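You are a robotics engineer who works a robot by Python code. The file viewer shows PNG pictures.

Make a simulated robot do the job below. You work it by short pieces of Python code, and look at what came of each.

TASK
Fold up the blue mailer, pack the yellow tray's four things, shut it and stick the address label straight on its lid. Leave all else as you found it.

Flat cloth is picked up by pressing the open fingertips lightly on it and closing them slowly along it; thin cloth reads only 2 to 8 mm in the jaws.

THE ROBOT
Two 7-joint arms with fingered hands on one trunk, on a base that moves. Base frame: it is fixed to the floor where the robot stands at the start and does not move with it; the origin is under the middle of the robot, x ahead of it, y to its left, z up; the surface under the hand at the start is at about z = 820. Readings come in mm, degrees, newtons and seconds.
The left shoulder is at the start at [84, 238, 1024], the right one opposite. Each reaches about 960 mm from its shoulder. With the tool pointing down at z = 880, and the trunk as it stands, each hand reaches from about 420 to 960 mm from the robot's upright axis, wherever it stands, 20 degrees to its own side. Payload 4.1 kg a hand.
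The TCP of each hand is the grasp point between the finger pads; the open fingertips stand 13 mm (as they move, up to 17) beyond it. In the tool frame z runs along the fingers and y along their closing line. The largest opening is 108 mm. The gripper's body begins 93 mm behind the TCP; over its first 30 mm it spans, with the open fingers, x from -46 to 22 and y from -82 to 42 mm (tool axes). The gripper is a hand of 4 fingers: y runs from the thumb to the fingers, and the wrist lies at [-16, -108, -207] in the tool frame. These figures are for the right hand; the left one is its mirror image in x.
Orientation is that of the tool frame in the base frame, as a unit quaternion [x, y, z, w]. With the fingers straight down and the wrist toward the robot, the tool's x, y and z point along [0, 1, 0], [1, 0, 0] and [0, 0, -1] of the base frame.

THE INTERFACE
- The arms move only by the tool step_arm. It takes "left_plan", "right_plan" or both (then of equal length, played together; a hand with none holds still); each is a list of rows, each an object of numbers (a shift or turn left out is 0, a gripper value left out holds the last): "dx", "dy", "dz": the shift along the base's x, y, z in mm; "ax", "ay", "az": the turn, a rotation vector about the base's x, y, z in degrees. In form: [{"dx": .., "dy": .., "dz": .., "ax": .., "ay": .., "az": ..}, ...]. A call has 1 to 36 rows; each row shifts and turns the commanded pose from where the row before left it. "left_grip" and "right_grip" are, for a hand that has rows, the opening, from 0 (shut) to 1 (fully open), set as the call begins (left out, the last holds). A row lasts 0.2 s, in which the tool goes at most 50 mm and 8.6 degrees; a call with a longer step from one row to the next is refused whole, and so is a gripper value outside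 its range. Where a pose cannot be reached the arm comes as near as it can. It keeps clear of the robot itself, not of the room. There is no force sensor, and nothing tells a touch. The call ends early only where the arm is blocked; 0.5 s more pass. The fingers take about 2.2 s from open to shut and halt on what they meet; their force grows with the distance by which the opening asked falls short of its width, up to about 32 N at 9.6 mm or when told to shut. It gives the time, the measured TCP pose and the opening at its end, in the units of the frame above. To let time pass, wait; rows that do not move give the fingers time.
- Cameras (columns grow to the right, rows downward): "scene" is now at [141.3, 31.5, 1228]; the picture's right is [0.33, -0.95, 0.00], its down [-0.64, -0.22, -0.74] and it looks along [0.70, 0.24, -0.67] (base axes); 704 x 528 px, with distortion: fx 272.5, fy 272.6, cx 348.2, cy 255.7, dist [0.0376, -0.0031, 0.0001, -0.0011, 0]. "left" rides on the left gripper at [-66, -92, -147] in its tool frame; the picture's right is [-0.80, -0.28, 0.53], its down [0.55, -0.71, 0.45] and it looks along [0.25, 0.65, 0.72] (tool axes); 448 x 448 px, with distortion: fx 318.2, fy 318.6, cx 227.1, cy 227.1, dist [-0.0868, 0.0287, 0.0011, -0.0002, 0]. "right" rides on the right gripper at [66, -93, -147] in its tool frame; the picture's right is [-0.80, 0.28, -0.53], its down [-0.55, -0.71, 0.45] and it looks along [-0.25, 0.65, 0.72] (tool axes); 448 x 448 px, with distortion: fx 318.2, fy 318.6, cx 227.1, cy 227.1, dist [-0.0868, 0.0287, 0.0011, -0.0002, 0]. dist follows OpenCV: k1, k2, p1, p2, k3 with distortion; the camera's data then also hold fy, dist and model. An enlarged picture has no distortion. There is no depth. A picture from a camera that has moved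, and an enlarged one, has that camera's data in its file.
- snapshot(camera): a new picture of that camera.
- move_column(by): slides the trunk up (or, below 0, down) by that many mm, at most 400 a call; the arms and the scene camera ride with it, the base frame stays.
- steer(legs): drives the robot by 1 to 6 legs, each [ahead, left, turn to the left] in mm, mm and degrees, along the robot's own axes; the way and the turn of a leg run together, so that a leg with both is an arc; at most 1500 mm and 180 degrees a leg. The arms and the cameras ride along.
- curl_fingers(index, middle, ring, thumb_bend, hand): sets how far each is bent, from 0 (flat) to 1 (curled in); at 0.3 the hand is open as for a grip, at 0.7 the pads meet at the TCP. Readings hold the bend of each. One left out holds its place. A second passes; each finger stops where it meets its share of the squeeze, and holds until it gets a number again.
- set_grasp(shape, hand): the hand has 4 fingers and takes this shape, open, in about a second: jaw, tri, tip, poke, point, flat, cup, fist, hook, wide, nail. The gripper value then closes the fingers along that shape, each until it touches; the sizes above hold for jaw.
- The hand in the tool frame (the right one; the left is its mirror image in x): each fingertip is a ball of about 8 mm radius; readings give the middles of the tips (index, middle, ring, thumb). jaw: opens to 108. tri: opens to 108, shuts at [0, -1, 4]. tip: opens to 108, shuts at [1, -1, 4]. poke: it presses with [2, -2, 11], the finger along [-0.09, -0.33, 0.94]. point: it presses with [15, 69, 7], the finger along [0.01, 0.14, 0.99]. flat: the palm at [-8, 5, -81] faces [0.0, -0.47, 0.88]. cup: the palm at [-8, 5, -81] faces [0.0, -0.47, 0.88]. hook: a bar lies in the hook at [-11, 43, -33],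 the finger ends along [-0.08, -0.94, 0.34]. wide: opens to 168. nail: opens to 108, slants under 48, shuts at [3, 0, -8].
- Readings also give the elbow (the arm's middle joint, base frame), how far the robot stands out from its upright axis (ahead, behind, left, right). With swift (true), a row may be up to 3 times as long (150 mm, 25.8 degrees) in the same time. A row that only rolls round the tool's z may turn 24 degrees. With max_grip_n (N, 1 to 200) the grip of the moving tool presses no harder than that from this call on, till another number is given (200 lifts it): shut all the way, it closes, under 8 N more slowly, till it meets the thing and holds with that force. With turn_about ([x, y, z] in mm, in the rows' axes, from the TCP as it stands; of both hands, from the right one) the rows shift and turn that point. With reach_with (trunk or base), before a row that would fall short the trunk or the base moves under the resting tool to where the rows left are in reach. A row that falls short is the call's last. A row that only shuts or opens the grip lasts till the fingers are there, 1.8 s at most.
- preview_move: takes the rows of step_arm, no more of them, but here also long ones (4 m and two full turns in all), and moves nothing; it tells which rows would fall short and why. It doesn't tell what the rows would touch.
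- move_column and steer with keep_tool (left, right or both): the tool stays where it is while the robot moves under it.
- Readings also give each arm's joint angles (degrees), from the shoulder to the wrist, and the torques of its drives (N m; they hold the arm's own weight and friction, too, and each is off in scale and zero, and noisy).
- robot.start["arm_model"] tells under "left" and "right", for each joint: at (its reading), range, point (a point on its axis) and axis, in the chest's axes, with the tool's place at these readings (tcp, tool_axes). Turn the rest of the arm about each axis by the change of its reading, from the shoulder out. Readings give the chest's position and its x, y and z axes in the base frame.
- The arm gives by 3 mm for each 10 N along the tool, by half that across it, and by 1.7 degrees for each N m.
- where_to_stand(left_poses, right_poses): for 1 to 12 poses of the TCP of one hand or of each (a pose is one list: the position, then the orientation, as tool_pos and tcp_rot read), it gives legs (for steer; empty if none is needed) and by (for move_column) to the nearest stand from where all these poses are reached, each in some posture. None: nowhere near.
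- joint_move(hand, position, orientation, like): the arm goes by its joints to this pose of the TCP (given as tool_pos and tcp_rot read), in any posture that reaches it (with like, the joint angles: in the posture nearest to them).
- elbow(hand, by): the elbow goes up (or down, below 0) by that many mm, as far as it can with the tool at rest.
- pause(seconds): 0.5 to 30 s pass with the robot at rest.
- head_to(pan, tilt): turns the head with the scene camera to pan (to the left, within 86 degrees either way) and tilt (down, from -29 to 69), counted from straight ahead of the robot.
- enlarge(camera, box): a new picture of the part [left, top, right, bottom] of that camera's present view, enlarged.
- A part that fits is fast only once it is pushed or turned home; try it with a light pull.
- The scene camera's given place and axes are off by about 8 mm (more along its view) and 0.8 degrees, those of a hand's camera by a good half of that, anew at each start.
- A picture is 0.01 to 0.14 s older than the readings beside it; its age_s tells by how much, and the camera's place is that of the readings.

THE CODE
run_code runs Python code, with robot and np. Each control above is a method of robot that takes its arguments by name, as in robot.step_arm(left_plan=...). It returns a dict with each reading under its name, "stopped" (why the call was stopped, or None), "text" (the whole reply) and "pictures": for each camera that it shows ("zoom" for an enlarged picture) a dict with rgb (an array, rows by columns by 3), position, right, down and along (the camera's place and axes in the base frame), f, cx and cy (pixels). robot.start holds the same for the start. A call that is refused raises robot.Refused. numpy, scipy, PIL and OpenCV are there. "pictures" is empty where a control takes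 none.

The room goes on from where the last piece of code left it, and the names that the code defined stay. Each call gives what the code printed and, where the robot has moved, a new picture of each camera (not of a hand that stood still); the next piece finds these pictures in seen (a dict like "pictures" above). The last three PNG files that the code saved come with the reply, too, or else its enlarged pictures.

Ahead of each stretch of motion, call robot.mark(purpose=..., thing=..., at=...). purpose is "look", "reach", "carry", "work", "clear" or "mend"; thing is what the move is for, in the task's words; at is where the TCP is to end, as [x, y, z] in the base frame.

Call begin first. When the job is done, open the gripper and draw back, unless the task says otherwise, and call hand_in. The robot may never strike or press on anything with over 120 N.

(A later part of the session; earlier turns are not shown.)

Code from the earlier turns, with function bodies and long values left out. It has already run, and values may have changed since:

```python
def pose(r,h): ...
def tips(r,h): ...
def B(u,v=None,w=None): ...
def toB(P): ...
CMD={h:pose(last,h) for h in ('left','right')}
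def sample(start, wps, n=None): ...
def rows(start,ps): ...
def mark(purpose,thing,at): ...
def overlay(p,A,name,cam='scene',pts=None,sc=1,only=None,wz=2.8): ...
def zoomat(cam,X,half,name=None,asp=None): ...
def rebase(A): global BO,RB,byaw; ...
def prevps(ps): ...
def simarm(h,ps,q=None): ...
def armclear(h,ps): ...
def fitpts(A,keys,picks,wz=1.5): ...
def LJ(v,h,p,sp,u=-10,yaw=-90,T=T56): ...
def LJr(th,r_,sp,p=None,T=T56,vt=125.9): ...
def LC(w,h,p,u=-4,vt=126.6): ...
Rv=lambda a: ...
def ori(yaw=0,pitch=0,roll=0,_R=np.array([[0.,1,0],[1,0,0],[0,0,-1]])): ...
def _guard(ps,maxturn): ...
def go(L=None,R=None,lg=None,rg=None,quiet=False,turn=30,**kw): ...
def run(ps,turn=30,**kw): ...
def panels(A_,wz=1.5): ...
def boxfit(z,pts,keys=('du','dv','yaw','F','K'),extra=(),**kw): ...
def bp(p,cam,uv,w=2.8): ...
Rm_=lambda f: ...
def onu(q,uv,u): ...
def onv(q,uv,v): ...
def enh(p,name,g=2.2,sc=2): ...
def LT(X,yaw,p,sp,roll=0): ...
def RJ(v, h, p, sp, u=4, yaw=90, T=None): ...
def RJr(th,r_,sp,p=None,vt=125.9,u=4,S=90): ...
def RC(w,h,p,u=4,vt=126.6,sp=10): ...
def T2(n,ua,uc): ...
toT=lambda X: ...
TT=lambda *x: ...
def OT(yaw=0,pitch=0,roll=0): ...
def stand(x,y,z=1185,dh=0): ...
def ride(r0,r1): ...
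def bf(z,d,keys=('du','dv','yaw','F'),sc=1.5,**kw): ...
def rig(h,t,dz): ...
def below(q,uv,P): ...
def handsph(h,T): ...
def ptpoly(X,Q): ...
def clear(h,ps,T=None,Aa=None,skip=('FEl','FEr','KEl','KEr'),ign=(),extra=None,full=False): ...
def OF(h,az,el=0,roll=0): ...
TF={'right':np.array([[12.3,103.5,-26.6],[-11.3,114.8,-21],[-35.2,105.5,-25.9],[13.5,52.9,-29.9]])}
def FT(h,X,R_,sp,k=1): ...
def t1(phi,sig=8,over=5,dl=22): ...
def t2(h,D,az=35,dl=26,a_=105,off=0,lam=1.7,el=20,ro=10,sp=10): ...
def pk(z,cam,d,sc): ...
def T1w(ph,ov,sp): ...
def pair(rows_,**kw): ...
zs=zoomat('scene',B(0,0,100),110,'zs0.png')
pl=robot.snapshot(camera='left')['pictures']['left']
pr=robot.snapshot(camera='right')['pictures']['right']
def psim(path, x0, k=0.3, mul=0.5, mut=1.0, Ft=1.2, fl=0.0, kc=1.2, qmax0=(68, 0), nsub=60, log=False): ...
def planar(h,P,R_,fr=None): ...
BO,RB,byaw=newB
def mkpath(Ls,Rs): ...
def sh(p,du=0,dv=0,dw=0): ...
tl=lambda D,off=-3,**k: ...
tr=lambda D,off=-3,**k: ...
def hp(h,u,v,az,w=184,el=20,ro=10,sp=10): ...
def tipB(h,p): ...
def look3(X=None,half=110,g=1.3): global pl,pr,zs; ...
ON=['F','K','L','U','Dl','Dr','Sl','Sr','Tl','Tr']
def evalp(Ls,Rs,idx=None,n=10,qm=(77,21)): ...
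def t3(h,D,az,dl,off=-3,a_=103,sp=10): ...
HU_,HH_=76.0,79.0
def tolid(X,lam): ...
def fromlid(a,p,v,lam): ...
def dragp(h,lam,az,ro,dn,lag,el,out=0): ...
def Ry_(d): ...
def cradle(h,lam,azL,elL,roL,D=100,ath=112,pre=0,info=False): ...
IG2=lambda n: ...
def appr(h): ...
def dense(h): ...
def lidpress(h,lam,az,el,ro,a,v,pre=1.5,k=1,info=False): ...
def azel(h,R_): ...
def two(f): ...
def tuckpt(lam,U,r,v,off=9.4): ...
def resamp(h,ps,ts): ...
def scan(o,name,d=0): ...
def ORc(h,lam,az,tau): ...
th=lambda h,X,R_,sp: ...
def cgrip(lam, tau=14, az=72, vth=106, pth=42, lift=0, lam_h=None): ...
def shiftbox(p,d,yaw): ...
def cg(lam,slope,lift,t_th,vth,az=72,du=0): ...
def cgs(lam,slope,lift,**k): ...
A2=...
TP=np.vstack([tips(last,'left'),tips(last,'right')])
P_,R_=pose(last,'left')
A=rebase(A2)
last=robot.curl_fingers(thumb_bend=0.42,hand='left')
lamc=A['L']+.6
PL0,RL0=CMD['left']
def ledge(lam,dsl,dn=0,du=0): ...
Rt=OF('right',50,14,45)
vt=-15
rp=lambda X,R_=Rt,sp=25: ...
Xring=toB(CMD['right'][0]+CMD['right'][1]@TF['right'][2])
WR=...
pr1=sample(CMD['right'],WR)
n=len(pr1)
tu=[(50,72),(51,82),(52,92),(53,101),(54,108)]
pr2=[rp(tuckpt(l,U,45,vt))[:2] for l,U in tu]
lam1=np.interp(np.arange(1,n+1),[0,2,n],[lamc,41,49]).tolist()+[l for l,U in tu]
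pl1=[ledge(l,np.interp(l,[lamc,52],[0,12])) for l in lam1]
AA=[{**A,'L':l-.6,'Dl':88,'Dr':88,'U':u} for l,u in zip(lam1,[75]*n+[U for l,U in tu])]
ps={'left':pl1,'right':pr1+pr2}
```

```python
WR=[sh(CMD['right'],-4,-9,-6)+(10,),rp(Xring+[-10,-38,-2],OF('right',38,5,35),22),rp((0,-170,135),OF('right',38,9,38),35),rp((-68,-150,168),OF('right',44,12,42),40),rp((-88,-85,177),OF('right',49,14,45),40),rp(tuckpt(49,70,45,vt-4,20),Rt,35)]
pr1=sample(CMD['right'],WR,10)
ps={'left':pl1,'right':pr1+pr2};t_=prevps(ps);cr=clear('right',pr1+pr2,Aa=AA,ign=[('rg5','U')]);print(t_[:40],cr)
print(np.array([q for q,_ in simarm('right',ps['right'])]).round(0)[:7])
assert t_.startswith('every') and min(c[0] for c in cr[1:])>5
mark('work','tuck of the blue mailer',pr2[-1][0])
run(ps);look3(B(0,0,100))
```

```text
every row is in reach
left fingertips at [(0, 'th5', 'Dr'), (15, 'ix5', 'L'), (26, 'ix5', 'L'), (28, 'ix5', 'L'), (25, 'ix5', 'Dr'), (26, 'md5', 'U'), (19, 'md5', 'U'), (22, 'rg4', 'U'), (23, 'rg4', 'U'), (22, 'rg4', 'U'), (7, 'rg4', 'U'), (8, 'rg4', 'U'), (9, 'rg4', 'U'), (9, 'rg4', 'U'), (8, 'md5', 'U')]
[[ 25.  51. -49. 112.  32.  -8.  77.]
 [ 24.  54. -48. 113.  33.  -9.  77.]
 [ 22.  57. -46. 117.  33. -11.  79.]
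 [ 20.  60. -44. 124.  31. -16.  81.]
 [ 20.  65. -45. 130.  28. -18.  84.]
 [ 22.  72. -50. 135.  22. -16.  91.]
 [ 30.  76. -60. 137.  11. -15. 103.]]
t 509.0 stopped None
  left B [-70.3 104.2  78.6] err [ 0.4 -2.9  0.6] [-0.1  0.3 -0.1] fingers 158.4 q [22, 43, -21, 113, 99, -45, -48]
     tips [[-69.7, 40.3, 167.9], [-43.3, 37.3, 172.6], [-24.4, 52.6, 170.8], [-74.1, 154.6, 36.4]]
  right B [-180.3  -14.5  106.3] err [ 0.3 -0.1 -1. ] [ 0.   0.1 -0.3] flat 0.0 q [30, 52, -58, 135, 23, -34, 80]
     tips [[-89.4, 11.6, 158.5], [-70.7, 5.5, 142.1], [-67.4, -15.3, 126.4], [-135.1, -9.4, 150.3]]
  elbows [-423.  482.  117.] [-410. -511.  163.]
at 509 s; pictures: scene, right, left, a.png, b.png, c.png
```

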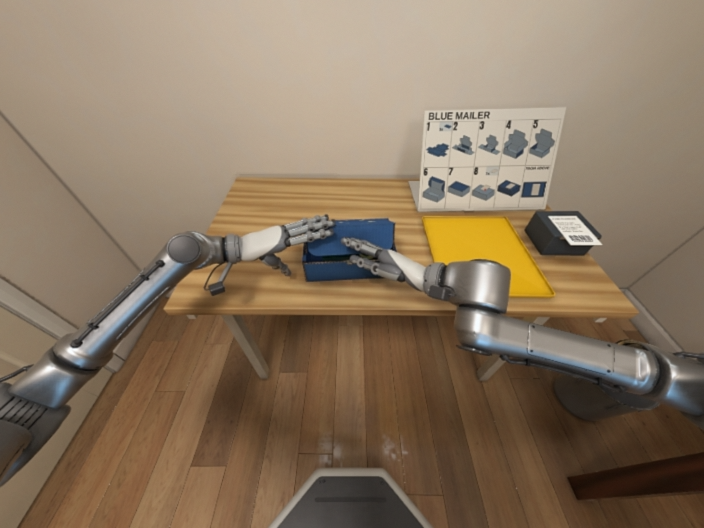

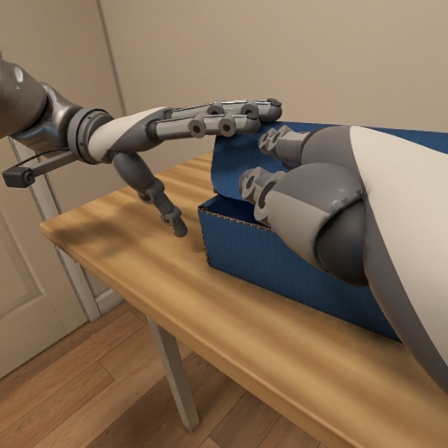

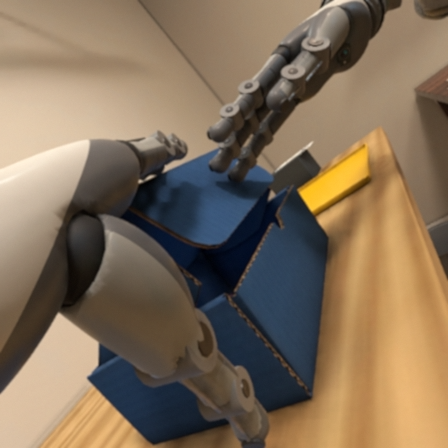

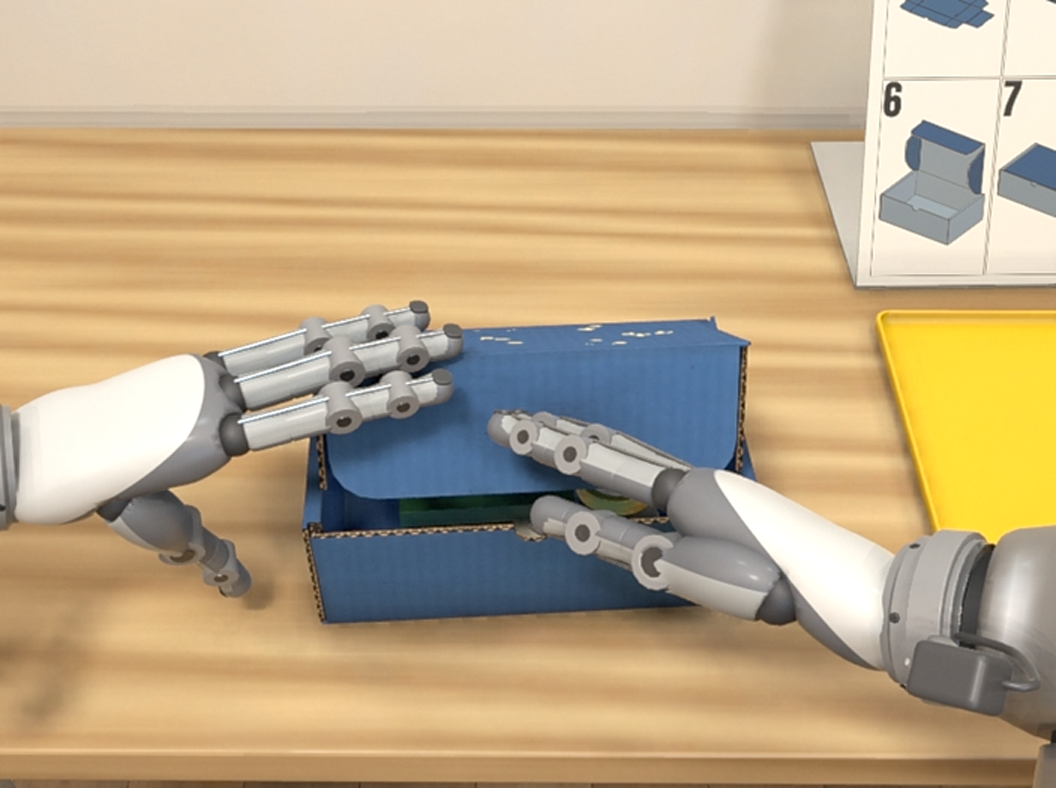

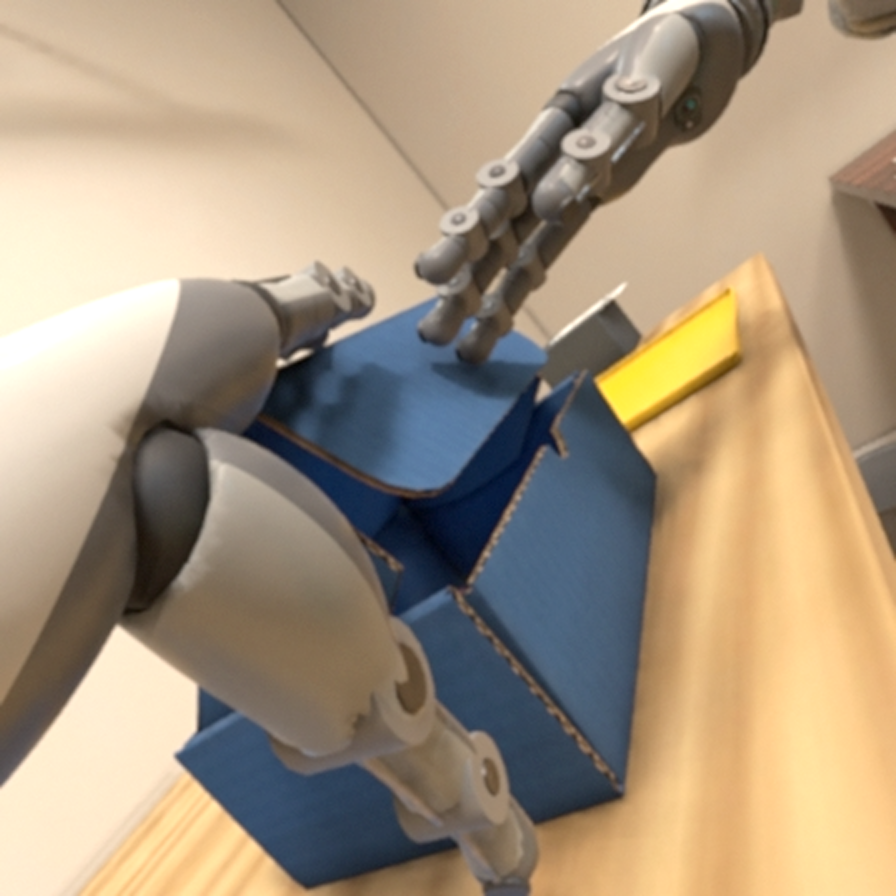

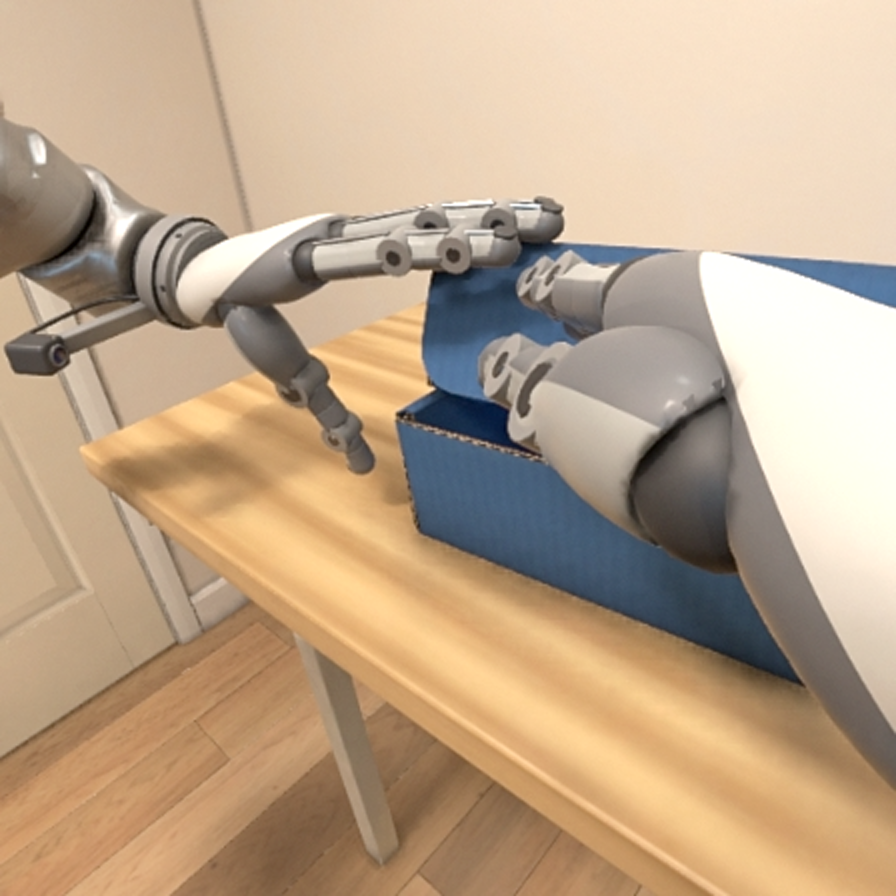

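```python
print(last['left_bend'],last['left_fingertips'])
A2=fitpts({**A,'Dr':88,'Dl':88,'L':54,'U':104},['du','dv','yaw','F','L','U'],pk(zs,'scene',{('F',2):(307,533),('Sl',0):(324,622),('L',1):(750,343),('U',4):(368,498),('U',6):(327,466),('K',1):(713,319)},1.5)+pk(pr,'right',{('Sl',0):(420,531),('F',2):(400,420),('U',6):(422,345)},2)+pk(pl,'left',{('Dl',5):(401,566),('Sl',2):(176,756),('Sl',3):(308,888),('Sl',0):(624,794),('Sr',0):(657,476),('F',1):(585,373),('F',2):(458,590),('U',4):(447,486),('U',3):(546,368)},2))
TP=np.vstack([tips(last,'left'),tips(last,'right')])
overlay(zs,A2,'a.png',sc=1.5,only=ON,pts=TP);overlay(pl,A2,'b.png',cam='left',sc=2,only=ON);overlay(pr,A2,'c.png',cam='right',sc=2,only=ON)
```

```text
[0.0, 0.0, 0.0, 0.23] [[-12.6, 105.5, -27.7], [12.0, 115.6, -23.3], [34.4, 106.6, -27.0], [8.5, -65.3, -0.2]]
{'du': 9.1, 'dv': 1.2, 'yaw': 2.9, 'F': 87.0, 'L': 54.3, 'U': 99.9} [ 2.8 -0.  -0.6  0.9  0.1 -1.8  0.8 -1.   1.5 -1.4 -2.9  0.7  0.2  1.   1.5 -0.   1.3  1.  -1.5  3.8  2.9  1.   0.9  1.3  0.6  2.3  2.3  0.7  0.8
  2.4  3.4  1.9  0.5  2.2  1.7 -2.6]
at 509 s; pictures: a.png, b.png, c.png
```

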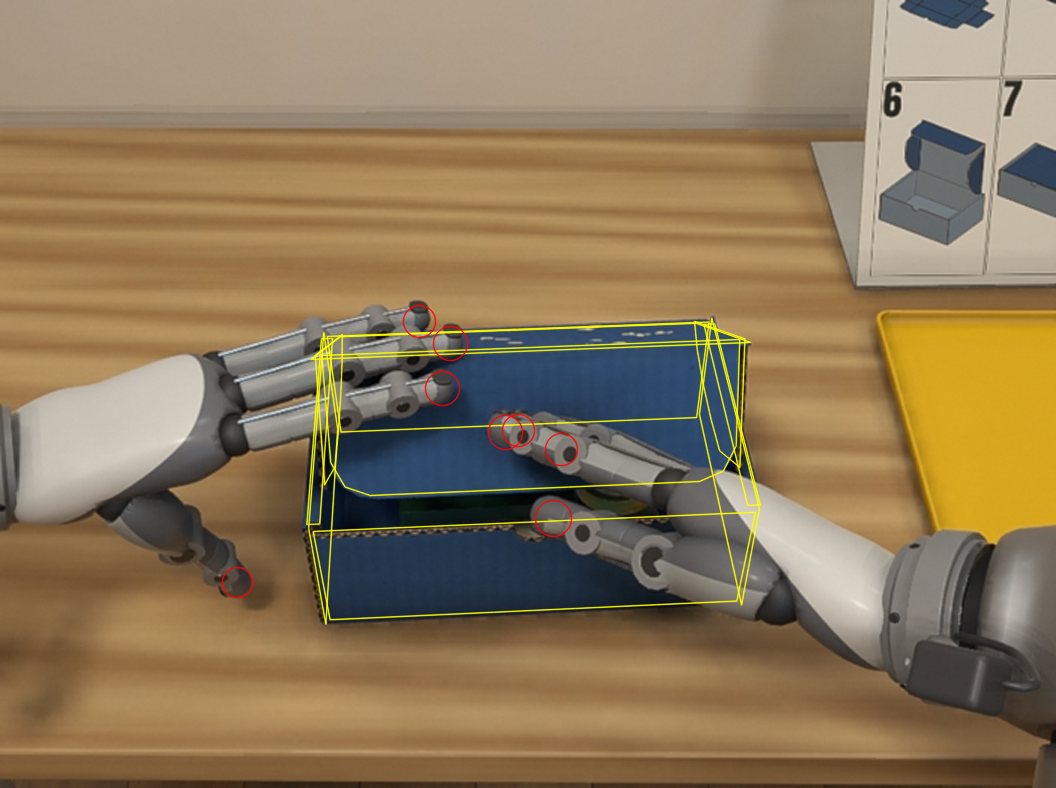

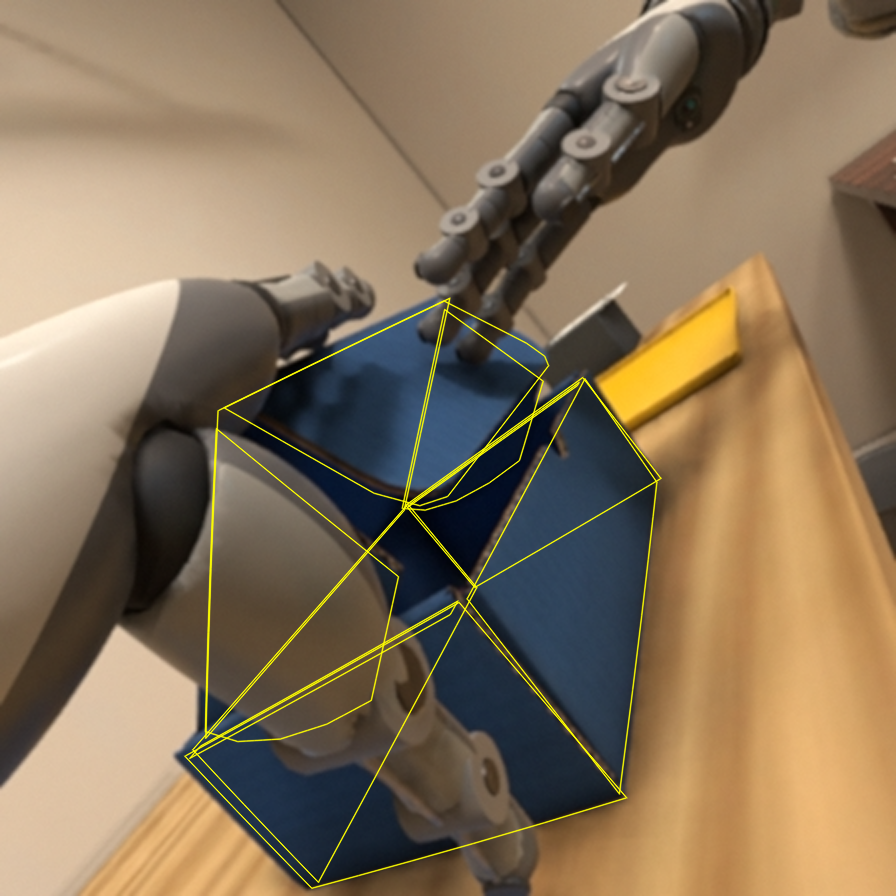

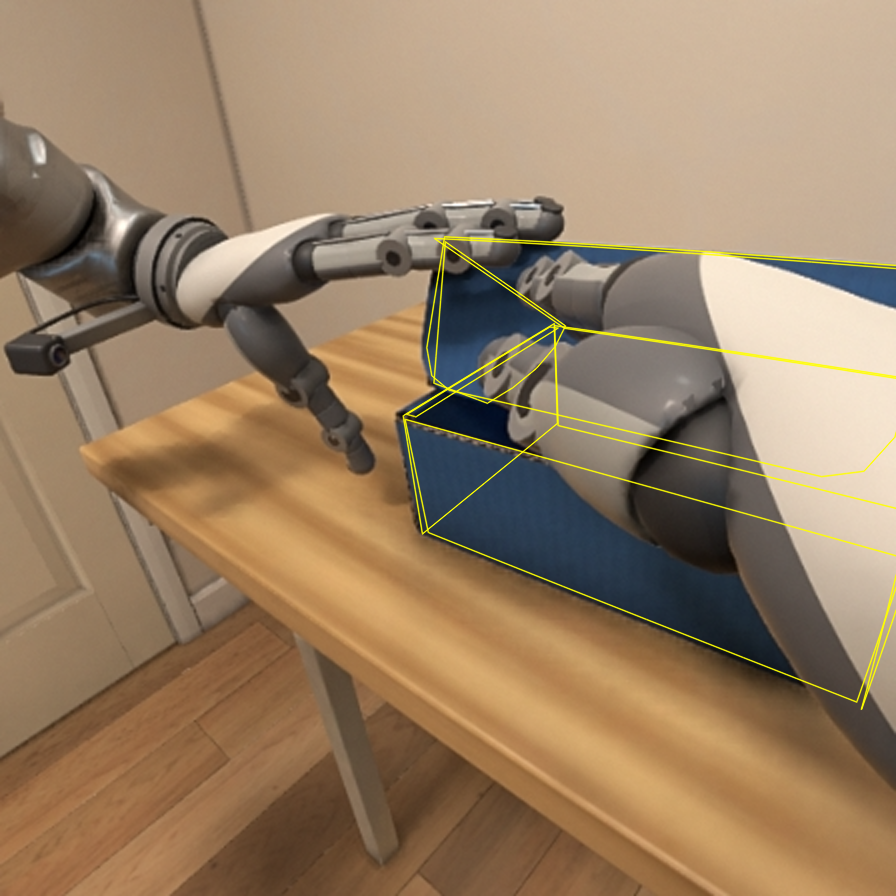

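```python
A=rebase(A2);lamc=A['L']+.6;TLo=np.array(last['left_fingertips'])
print(toT(BO),byaw,azel('left',CMD['left'][1]),azel('right',CMD['right'][1]),[tolid(x,lamc).round(0).tolist() for x in toB(CMD['left'][0]+TLo@CMD['left'][1].T)])
print(toB(tips(last,'right'))[2],tuckpt(lamc,100,45,-15))
Lw=[(55,76,3,86,155,40,3.5),(55,76,7,78,148,39,3),(55,76,11,71,139,38,3),(55.5,76,15,64,129,37,3),(56,76,18,59,119,36,3),(56,76,20,56,110,35,3),(56,76,20,55,104,35,3)]
pl2=[lidpress('left',l,az,el,ro,a,v,pre=pre,info=True) for l,az,el,ro,a,v,pre in Lw]
print([(round(np.linalg.norm([r['dx'],r['dy'],r['dz']])),round(np.linalg.norm([r['ax'],r['ay'],r['az']]),1)) for r in rows(CMD['left'],pl2)])
print([tipB('left',p) for p in [CMD['left']]+pl2]);print([toB(p[0]+p[1]@TLo[3]).round(0) for p in pl2])
```

```text
[ 168.13 -440.92    0.  ] 15.337399530889115 (76, -1, np.float64(94.0)) (47, 14, np.float64(45.0)) [[176.0, 16.0, 46.0], [158.0, -3.0, 42.0], [141.0, -13.0, 56.0], [99.0, 122.0, 160.0]]
[-77.26 -12.51 126.44] [-74.37 -15.   128.36]
left 55 p -5.75 finger 2 contact [149.  -8. 106.] tips [[176.0, 10.0, 46.0], [155.0, -6.0, 40.0], [136.0, -15.0, 56.0], [171.0, 40.0, 87.0]]
left 55 p -5.75 finger 1 contact [148.  -6.  39.] tips [[171.0, 6.0, 45.0], [148.0, -6.0, 39.0], [129.0, -12.0, 55.0], [172.0, 36.0, 86.0]]
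left 55 p -5.75 finger 1 contact [139.  -6.  38.] tips [[164.0, 3.0, 43.0], [139.0, -6.0, 38.0], [120.0, -10.0, 55.0], [170.0, 31.0, 85.0]]
left 55.5 p -8.0 finger 0 contact [155.  -3.  41.] tips [[155.0, -3.0, 41.0], [129.0, -8.0, 37.0], [110.0, -10.0, 55.0], [167.0, 23.0, 83.0]]
left 56 p -8.0 finger 0 contact [145.  -6.  39.] tips [[145.0, -6.0, 39.0], [119.0, -8.0, 36.0], [101.0, -8.0, 54.0], [162.0, 18.0, 81.0]]
left 56 p -6.5 finger 2 contact [92. -6. 54.] tips [[137.0, -6.0, 37.0], [110.0, -6.0, 35.0], [92.0, -6.0, 54.0], [155.0, 17.0, 79.0]]
left 56 p -7.0 finger 2 contact [86. -6. 54.] tips [[131.0, -7.0, 37.0], [104.0, -7.0, 35.0], [86.0, -6.0, 54.0], [150.0, 16.0, 78.0]]
[(14, np.float64(8.9)), (9, np.float64(8.9)), (6, np.float64(8.1)), (7, np.float64(8.1)), (3, np.float64(5.8)), (3, np.float64(3.6)), (5, np.float64(1.0))]
[array([-51.5,  40.6, 169.8]), array([-47.7,  40. , 172.6]), array([-41.9,  39. , 168.6]), array([-34.6,  38. , 163.4]), array([-25.8,  37. , 158.7]), array([-18.2,  36. , 152.2]), array([-11.6,  35. , 145.9]), array([ -6.3,  35. , 143. ])]
[array([-91., 165.,  49.]), array([-105.,  168.,   57.]), array([-114.,  169.,   67.]), array([-120.,  169.,   79.]), array([-123.,  168.,   86.]), array([-122.,  167.,   88.]), array([-119.,  166.,   87.])]
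at 509 s; pictures: none, as the robot has not moved
```

```python
Lw[0]=(55,76,3,86,154,40,6);Lw[1]=(55,76,7,78,147,39,5);Lw[2]=(55,76,11,71,138,38,4.5);Lw=[w[:6]+(max(w[6],4),) for w in Lw]
pl2=[lidpress('left',l,az,el,ro,a,v,pre=pre) for l,az,el,ro,a,v,pre in Lw]
pl2=resamp('left',pl2,[.9,1.8,2.75,3.75,4.9,6,7])
pl2+=[lidpress('left',l,76,20,55+(l-56)*.7,104,35,pre=4) for l in (56.2,56.5,56.8,57)]
Rt=OF('right',48,14,45)
pr3=[rp(X,Rt)[:2] for X in [tuckpt(55,90,46,-14),tuckpt(55,79,47,-13),tuckpt(55,70,48,-9,11),tuckpt(55.5,70,49,6,14),tuckpt(56,70,49,20,13),tuckpt(56,74,49,25),tuckpt(56,82,49,25),tuckpt(56.2,91,49,25),tuckpt(56.5,99,49,25),tuckpt(56.8,106,49,25),tuckpt(57,111,49,25)]]
ps={'left':pl2,'right':pr3};t_=prevps(ps);print(t_[:40],[armclear(h,ps[h]) for h in ps])
def handgap(pl_,pr_):
    Sl=handsph('left',TLo)[0];Sr=handsph('right',np.array(TF['right']))[0];o=[]
    for a,b in zip(pl_,pr_):
        X=a[0]+Sl[:,:3]@a[1].T;Y=b[0]+Sr[:,:3]@b[1].T;o.append(round((np.linalg.norm(X[:,None]-Y[None],axis=2)-Sl[:,3,None]-Sr[None,:,3]).min()))
    return o
g=handgap(pl2,pr3);print(g)
AA=[{**A,'L':l-.6,'U':u} for l,u in zip([55,55,55,55.5,56,56,56,56.2,56.5,56.8,57],[90,79,70,70,70,74,82,91,99,106,111])]
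cr=clear('right',pr3,Aa=AA,ign=[('rg5','U')]);print(cr)
assert t_.startswith('every') and min(g)>8 and min(c[0] for c in cr)>3
mark('mend','tuck of the blue mailer',pr3[-1][0])
run(ps,turn=50);look3(B(0,0,100))
```

```text
every row is in reach
left fingertips at [(175, array([ 35.,  47., -28., 109.,  96., -61.,   0.])), (212, array([ 43.,  52., -75., 127.,   5., -27., 103.]))]
[28, 30, 31, 32, 39, 43, 46, 42, 40, 37, 35]
[(10, 'rg4', 'U'), (9, 'rg4', 'U'), (10, 'rg4', 'U'), (13, 'rg4', 'U'), (12, 'rg4', 'U'), (9, 'rg4', 'U'), (10, 'rg4', 'U'), (10, 'rg4', 'U'), (9, 'md5', 'U'), (7, 'md5', 'U'), (6, 'md5', 'U')]
t 511.8 stopped None
  left B [-88.5 109.5 103.1] err [ 0.1 -1.8  0.1] [-0.3 -0.   0.2] fingers 159.0 q [36, 50, -31, 111, 97, -58, 1]
     tips [[-28.8, 34.9, 157.2], [-5.9, 34.4, 143.0], [8.5, 51.9, 134.0], [-119.2, 164.3, 83.4]]
  right B [-181.    30.    95.4] err [0.5 0.4 0.7] [-0.1 -0.4 -0.3] flat 0.0 q [31, 46, -59, 131, 22, -36, 79]
     tips [[-89.7, 53.0, 148.3], [-71.1, 46.2, 132.1], [-70.9, 26.1, 115.9], [-136.1, 33.6, 139.8]]
  elbows [-339.  510.  183.] [-424. -461.  140.]
at 512 s; pictures: scene, right, left, a.png, b.png, c.png
```

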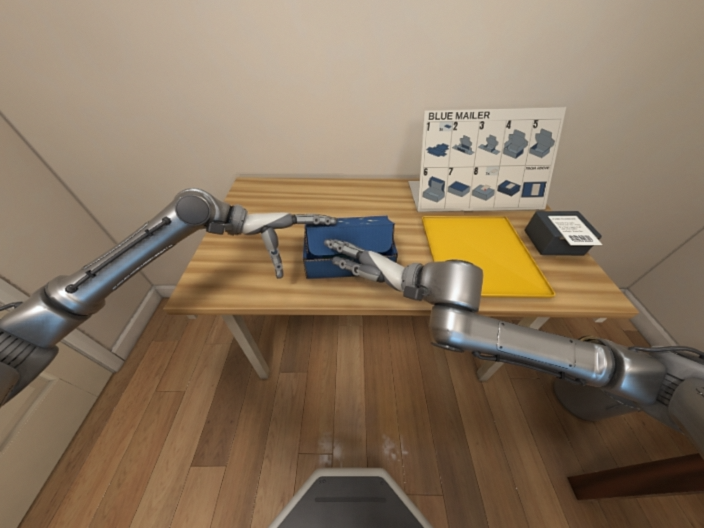

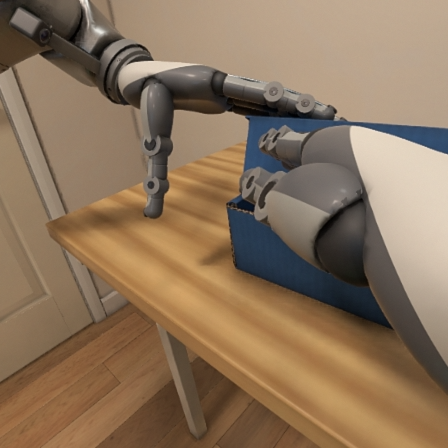

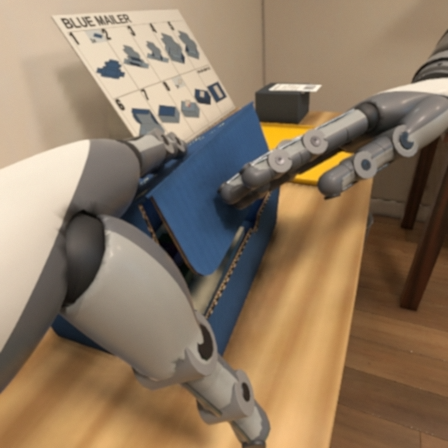

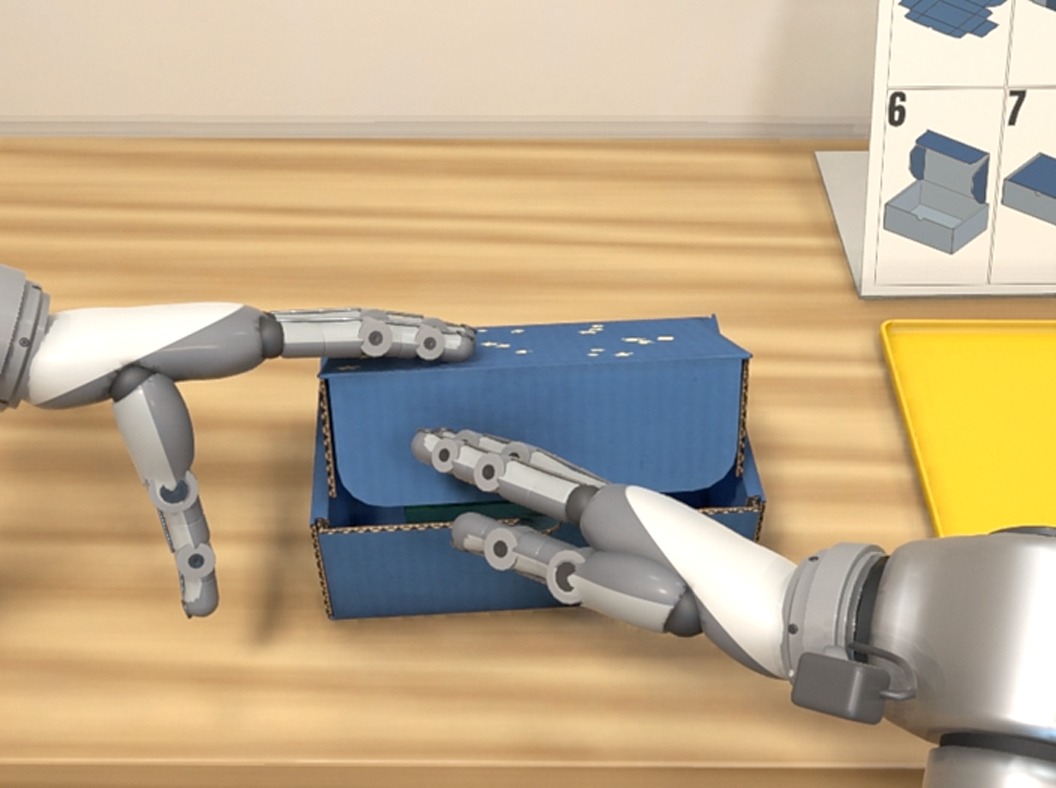

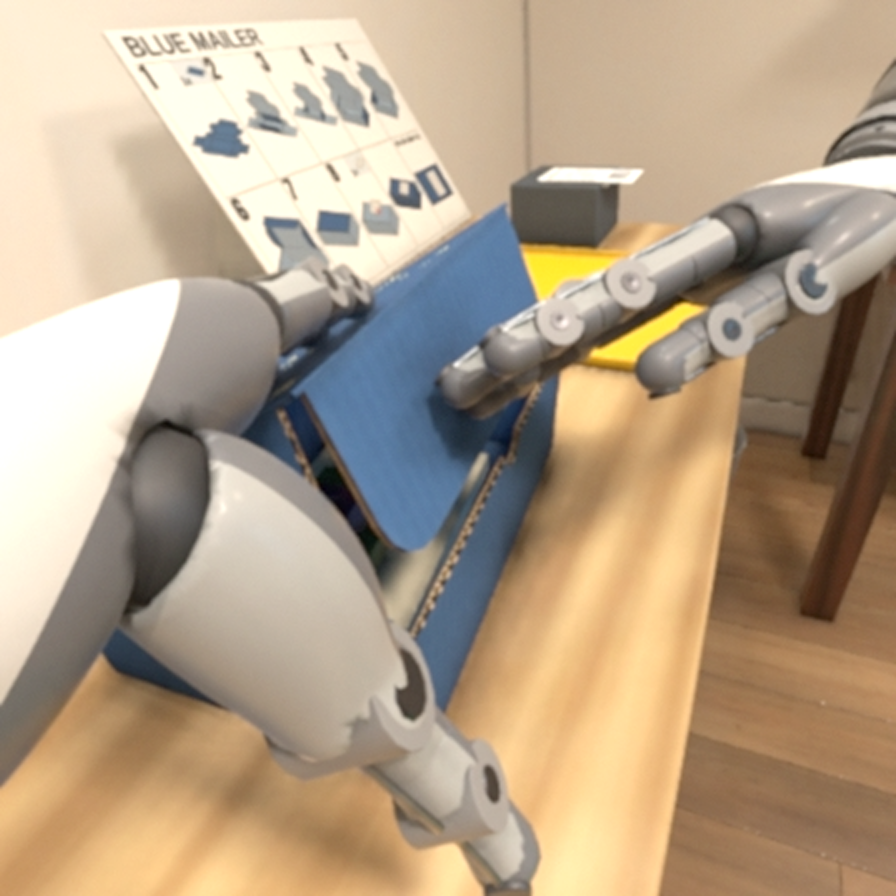

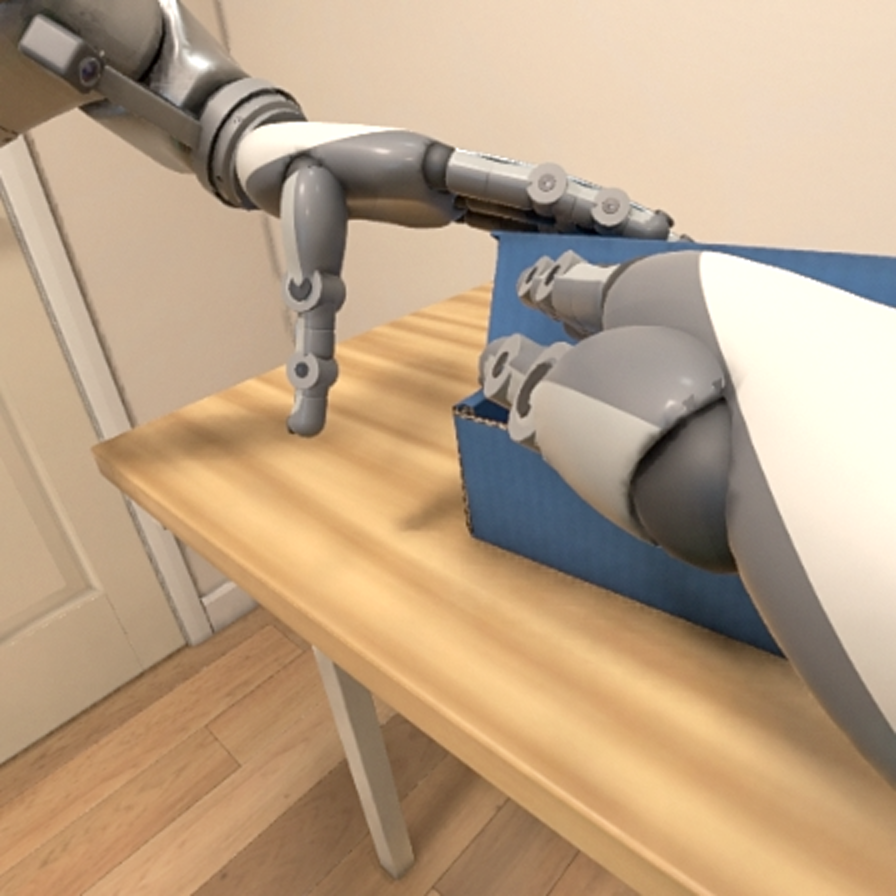

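```python
A2=fitpts({**A,'L':57,'U':105},['du','dv','yaw','F','L','U'],pk(zs,'scene',{('F',2):(316,531),('F',1):(760,508),('Sl',0):(332,618),('L',1):(752,356),('L',2):(319,376),('U',4):(382,506),('U',3):(697,491),('K',1):(714,316)},1.5)+pk(pr,'right',{('Sl',0):(472,533),('F',2):(457,413),('L',2):(492,233)},2)+pk(pl,'left',{('Sl',3):(116,668),('Sr',0):(553,450),('U',4):(424,542),('U',7):(303,396),('L',1):(507,205)},2))
TP=np.vstack([tips(last,'left'),tips(last,'right')])
overlay(zs,A2,'a.png',sc=1.5,only=ON,pts=TP);overlay(pl,A2,'b.png',cam='left',sc=2,only=['F','U','L','Sl'],pts=TP[4:])
z1=zoomat('left',B(-70,60,90),60,'c.png')
Pn=panels({**A2,'du':0,'dv':0,'yaw':0},2.8);print(Pn['U'][4],Pn['F'][2],Pn['L'][0])
```

```text
{'du': 11.1, 'dv': -0.4, 'yaw': 0.4, 'F': 85.4, 'L': 58.6, 'U': 102.2} [ 2.  -0.2 -1.   0.9 -1.   0.2 -0.1  0.2  0.2 -0.5 -1.7 -0.4  1.2 -0.5 -2.7  0.9  0.4  0.7  0.8  0.3  1.6  0.5  0.8  0.1  1.5 -3.   0.3  2.1 -1.2
 -1.  -0.1  1.1]
[-74.81  82.    87.14] [-81.34 112.5   77.86] [  75.04 -105.     77.88]
at 512 s; pictures: a.png, b.png, c.png
```

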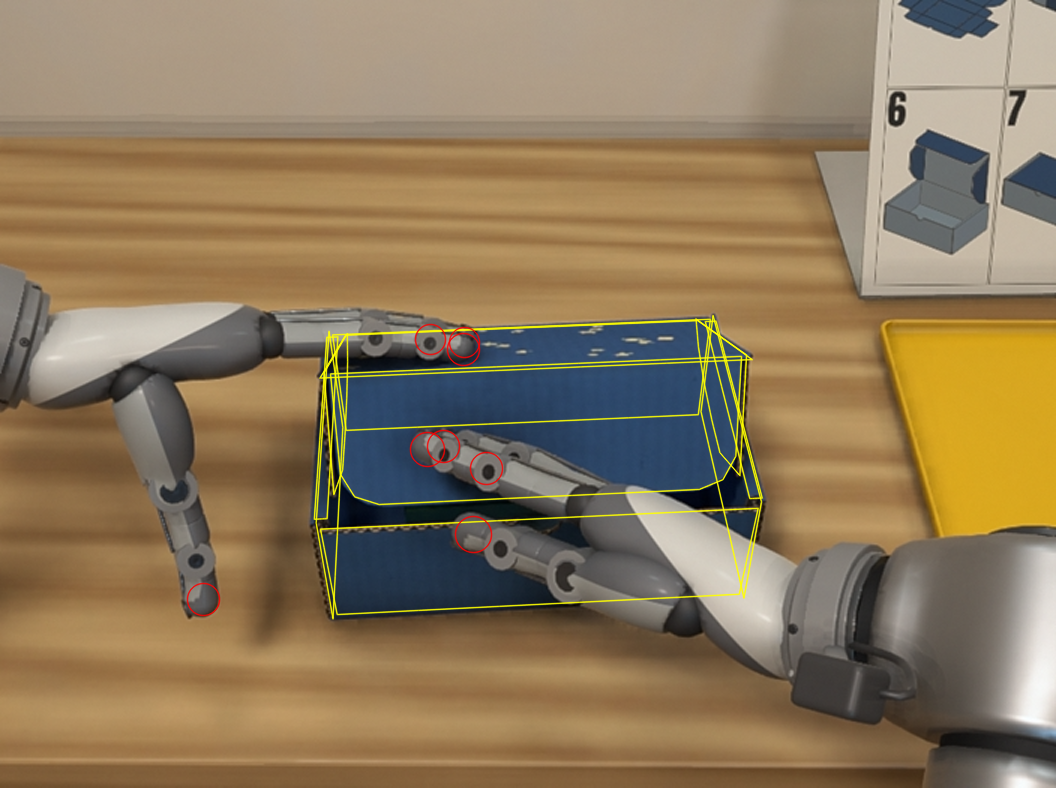

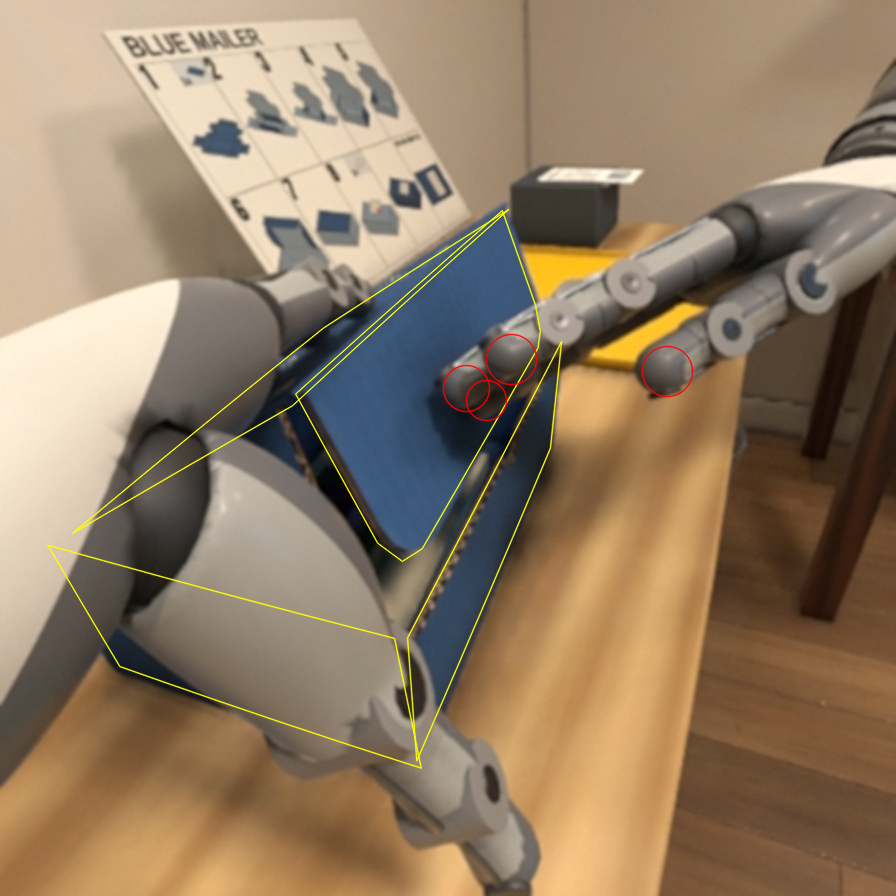

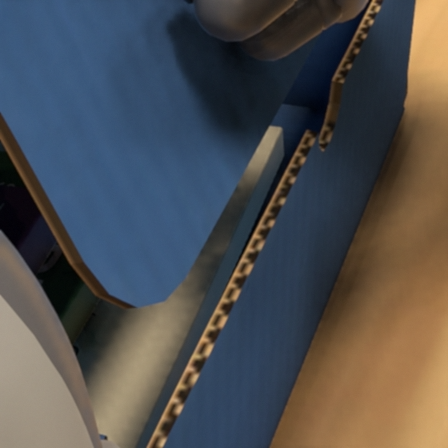

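```python
A=rebase(A2);lamc=A['L']+.6;print(toT(BO),byaw)
def arc(h,k,T,dl,dsl,push=0):
    P,R_=CMD[h];c=P+R_@T[k];Hh=B(HU_,0,HH_);M=RB@Ry_(-dl)@RB.T;c2=Hh+M@(c-Hh)+RB@np.array([push,0,0.]);R2=RB@Ry_(-dsl)@RB.T@R_
    return (c2-R2@T[k],R2)
dls=[1,2.5,4.2,6,7.8]
pl3=[arc('left',1,TLo,d,d) for d in dls];pr4=[arc('right',2,TF['right'],d,0,p) for d,p in zip(dls,(2,4,4,4,3))]
print([toB(p[0]+p[1]@TF['right'][2]).round(0) for p in pr4],toB(pl3[-1][0]+TLo@pl3[-1][1].T).round(0))
print(clear('right',pr4[-1:],Aa={**A,'L':66.4,'U':104},ign=[('rg5','U')]),handgap(pl3,pr4))
mark('work','lid and tuck of the blue mailer',pr4[-1][0])
run({'left':pl3,'right':pr4});look3(B(0,0,100))
z1=zoomat('left',B(-70,60,80),70,'c.png')
```

```text
[ 179.26 -440.53    0.  ] 15.698284508681791
[array([-79.,  26., 112.]), array([-78.,  26., 108.]), array([-78.,  26., 103.]), array([-79.,  26.,  98.]), array([-81.,  26.,  93.])] [[ -49.   37.  140.]
 [ -25.   36.  129.]
 [ -10.   54.  120.]
 [-128.  168.   56.]]
[(6, 'rg5', 'F')] [33, 31, 31, 31, 31]
t 513.3 stopped None
  left B [-101.8  110.7   79.7] err [-1.2 -1.7  0.7] [-0.2  0.1  0.2] fingers 161.4 q [32, 49, -31, 114, 91, -53, -4]
     tips [[-50.2, 35.6, 141.0], [-25.7, 35.0, 130.0], [-10.3, 52.8, 121.4], [-131.0, 167.4, 56.4]]
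  right B [-192.3   31.8   72.1] err [ 0.6  0.6 -1.1] [-0.1 -0.  -0.2] flat 0.0 q [29, 45, -60, 129, 21, -34, 77]
     tips [[-100.6, 54.4, 124.4], [-82.1, 47.6, 108.1], [-79.4, 25.0, 92.0], [-147.1, 35.2, 116.2]]
  elbows [-367.  518.  171.] [-443. -450.  130.]
at 513 s; pictures: scene, right, left, a.png, b.png, c.png
```

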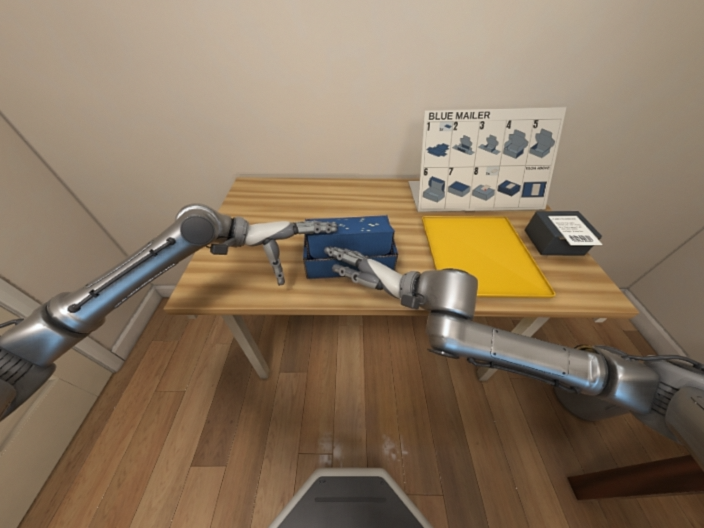

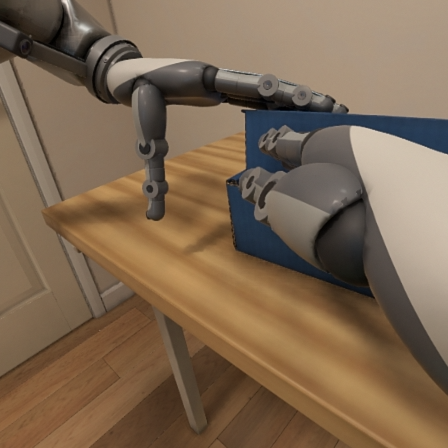

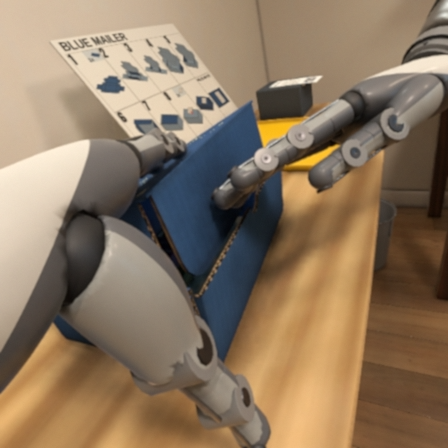

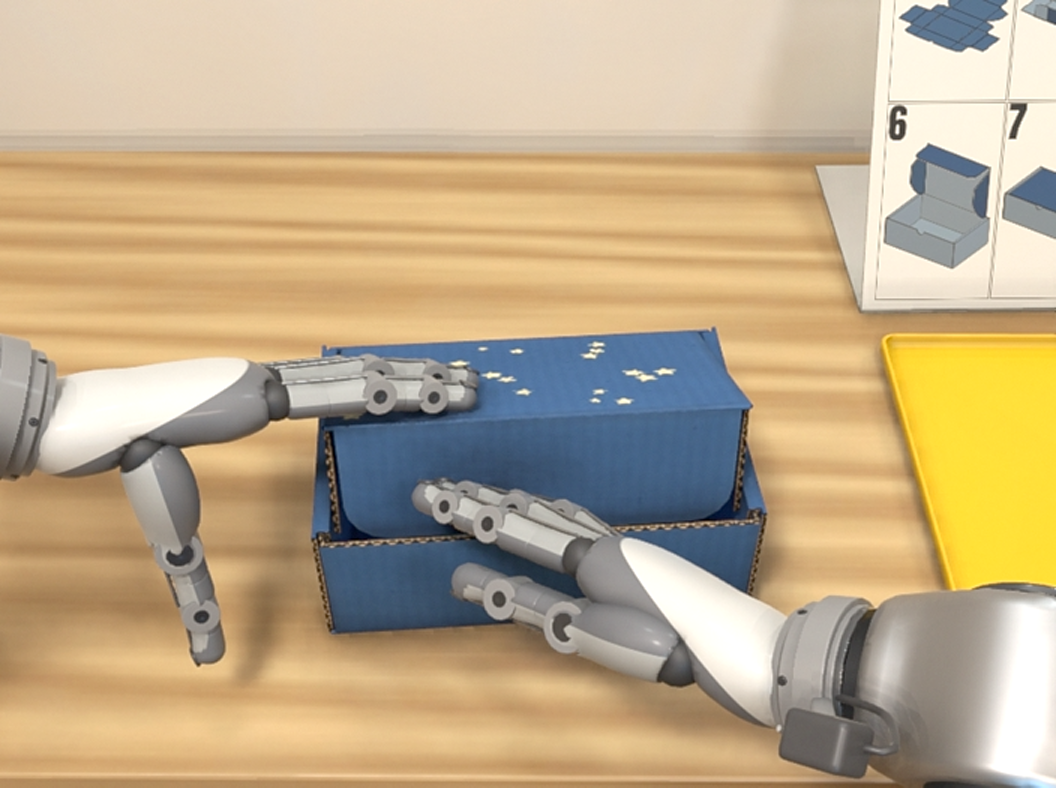

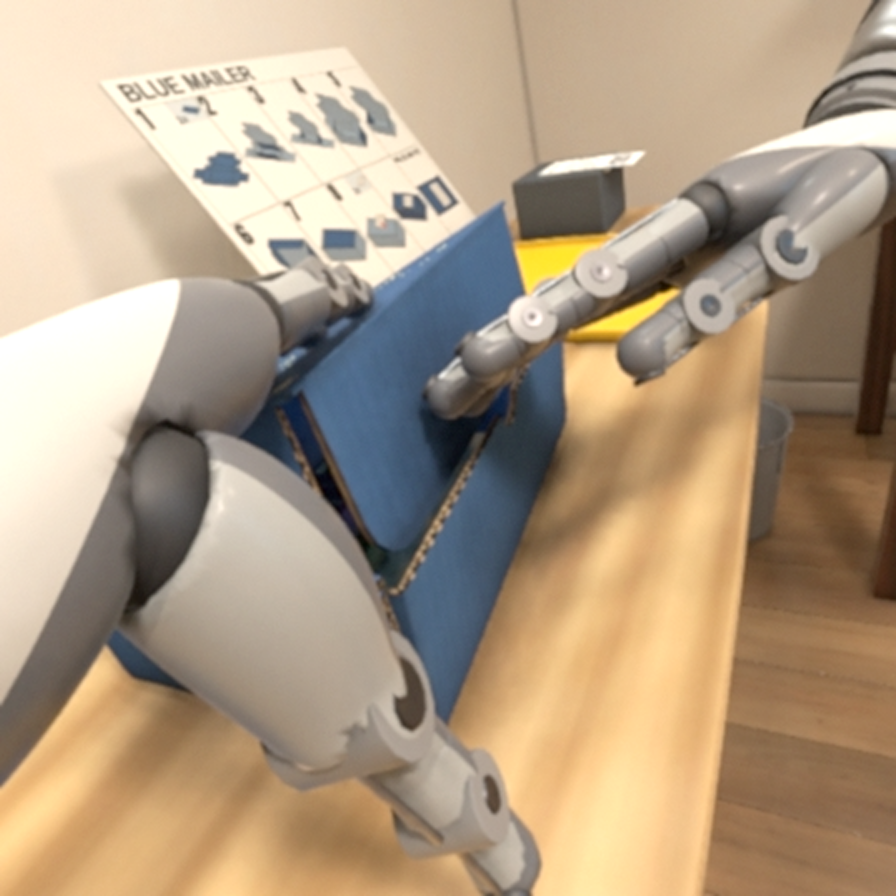

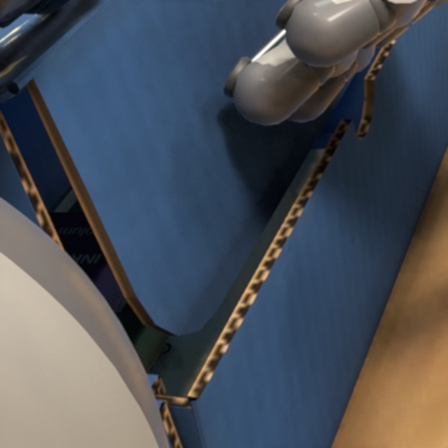

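```python
print(azel('left',CMD['left'][1]),tolid(tipB('left',CMD['left']),67).round(1))
Lc=[(69.5,21,65),(73,22,68),(77.5,24,72),(82,26,76),(86,28,79),(89,29,81),(90.5,30,82)]
pl4=[lidpress('left',l,76,el,ro,113,36,pre=4,info=(l>90)) for l,el,ro in Lc]
print([tipB('left',p) for p in [CMD['left']]+pl4]);print([toB(p[0]+p[1]@TLo[3]).round(0) for p in pl4])
Xr=toB(CMD['right'][0]+CMD['right'][1]@TF['right'][2]);Rt=CMD['right'][1]
pr5=[rp(X,Rt)[:2] for X in [Xr+[-6,0,0],Xr+[-15,-2,0],(-104,20,87),(-107,15,76),(-107,10,65),(-104,6,57),(-100,4,54)]]
AA=[{**A,'L':l-.6,'U':max(90,100-(l-67)*.5)} for l,_,_ in Lc]
cr=clear('right',pr5,Aa=AA,ign=[('rg5','U')]);ps={'left':pl4,'right':pr5};t_=prevps(ps)
print(cr,handgap(pl4,pr5),t_[:40],[armclear(h,ps[h]) for h in ps])
Sr=handsph('right',np.array(TF['right']))[0];print((toB(pr5[-1][0]+Sr[:,:3]@pr5[-1][1].T)[:,2]-Sr[:,3]).min())
Sl=handsph('left',TLo)[0];print((toB(pl4[-1][0]+Sl[:,:3]@pl4[-1][1].T)[:,2]-Sl[:,3]).min())
```

```text
(74, 18, np.float64(64.0)) [113.1  -4.4  35.5]
left 90.5 p -4.75 finger 1 contact [113.  -5.  36.] tips [[139.0, -11.0, 40.0], [113.0, -5.0, 36.0], [93.0, -5.0, 53.0], [156.0, -7.0, 88.0]]
[array([-26.4,  35.5, 127.2]), array([-27.7,  36. , 124.2]), array([-30.4,  36. , 117.5]), array([-33.2,  36. , 108.6]), array([-35.2,  36. ,  99.4]), array([-36.4,  36. ,  91.6]), array([-36.9,  36. ,  85.7]), array([-37. ,  36. ,  82.8])]
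[array([-122.,  177.,   60.]), array([-120.,  180.,   53.]), array([-115.,  186.,   47.]), array([-109.,  191.,   41.]), array([-105.,  195.,   38.]), array([-101.,  197.,   34.]), array([-99., 199.,  34.])]
[(7, 'rg5', 'F'), (11, 'rg5', 'F'), (14, 'rg5', 'F'), (15, 'rg5', 'F'), (16, 'rg5', 'F'), (13, 'rg5', 'F'), (10, 'rg5', 'F')] [33, 33, 36, 37, 37, 35, 32] every row is in reach
left fingertips at [(212, array([ 38.,  51., -40., 112.,  82., -58., -14.])), (167, array([ 28.,  50., -67., 126.,  10., -24.,  85.]))]
46.500000000000014
25.663030671108352
at 513 s; pictures: scene
```

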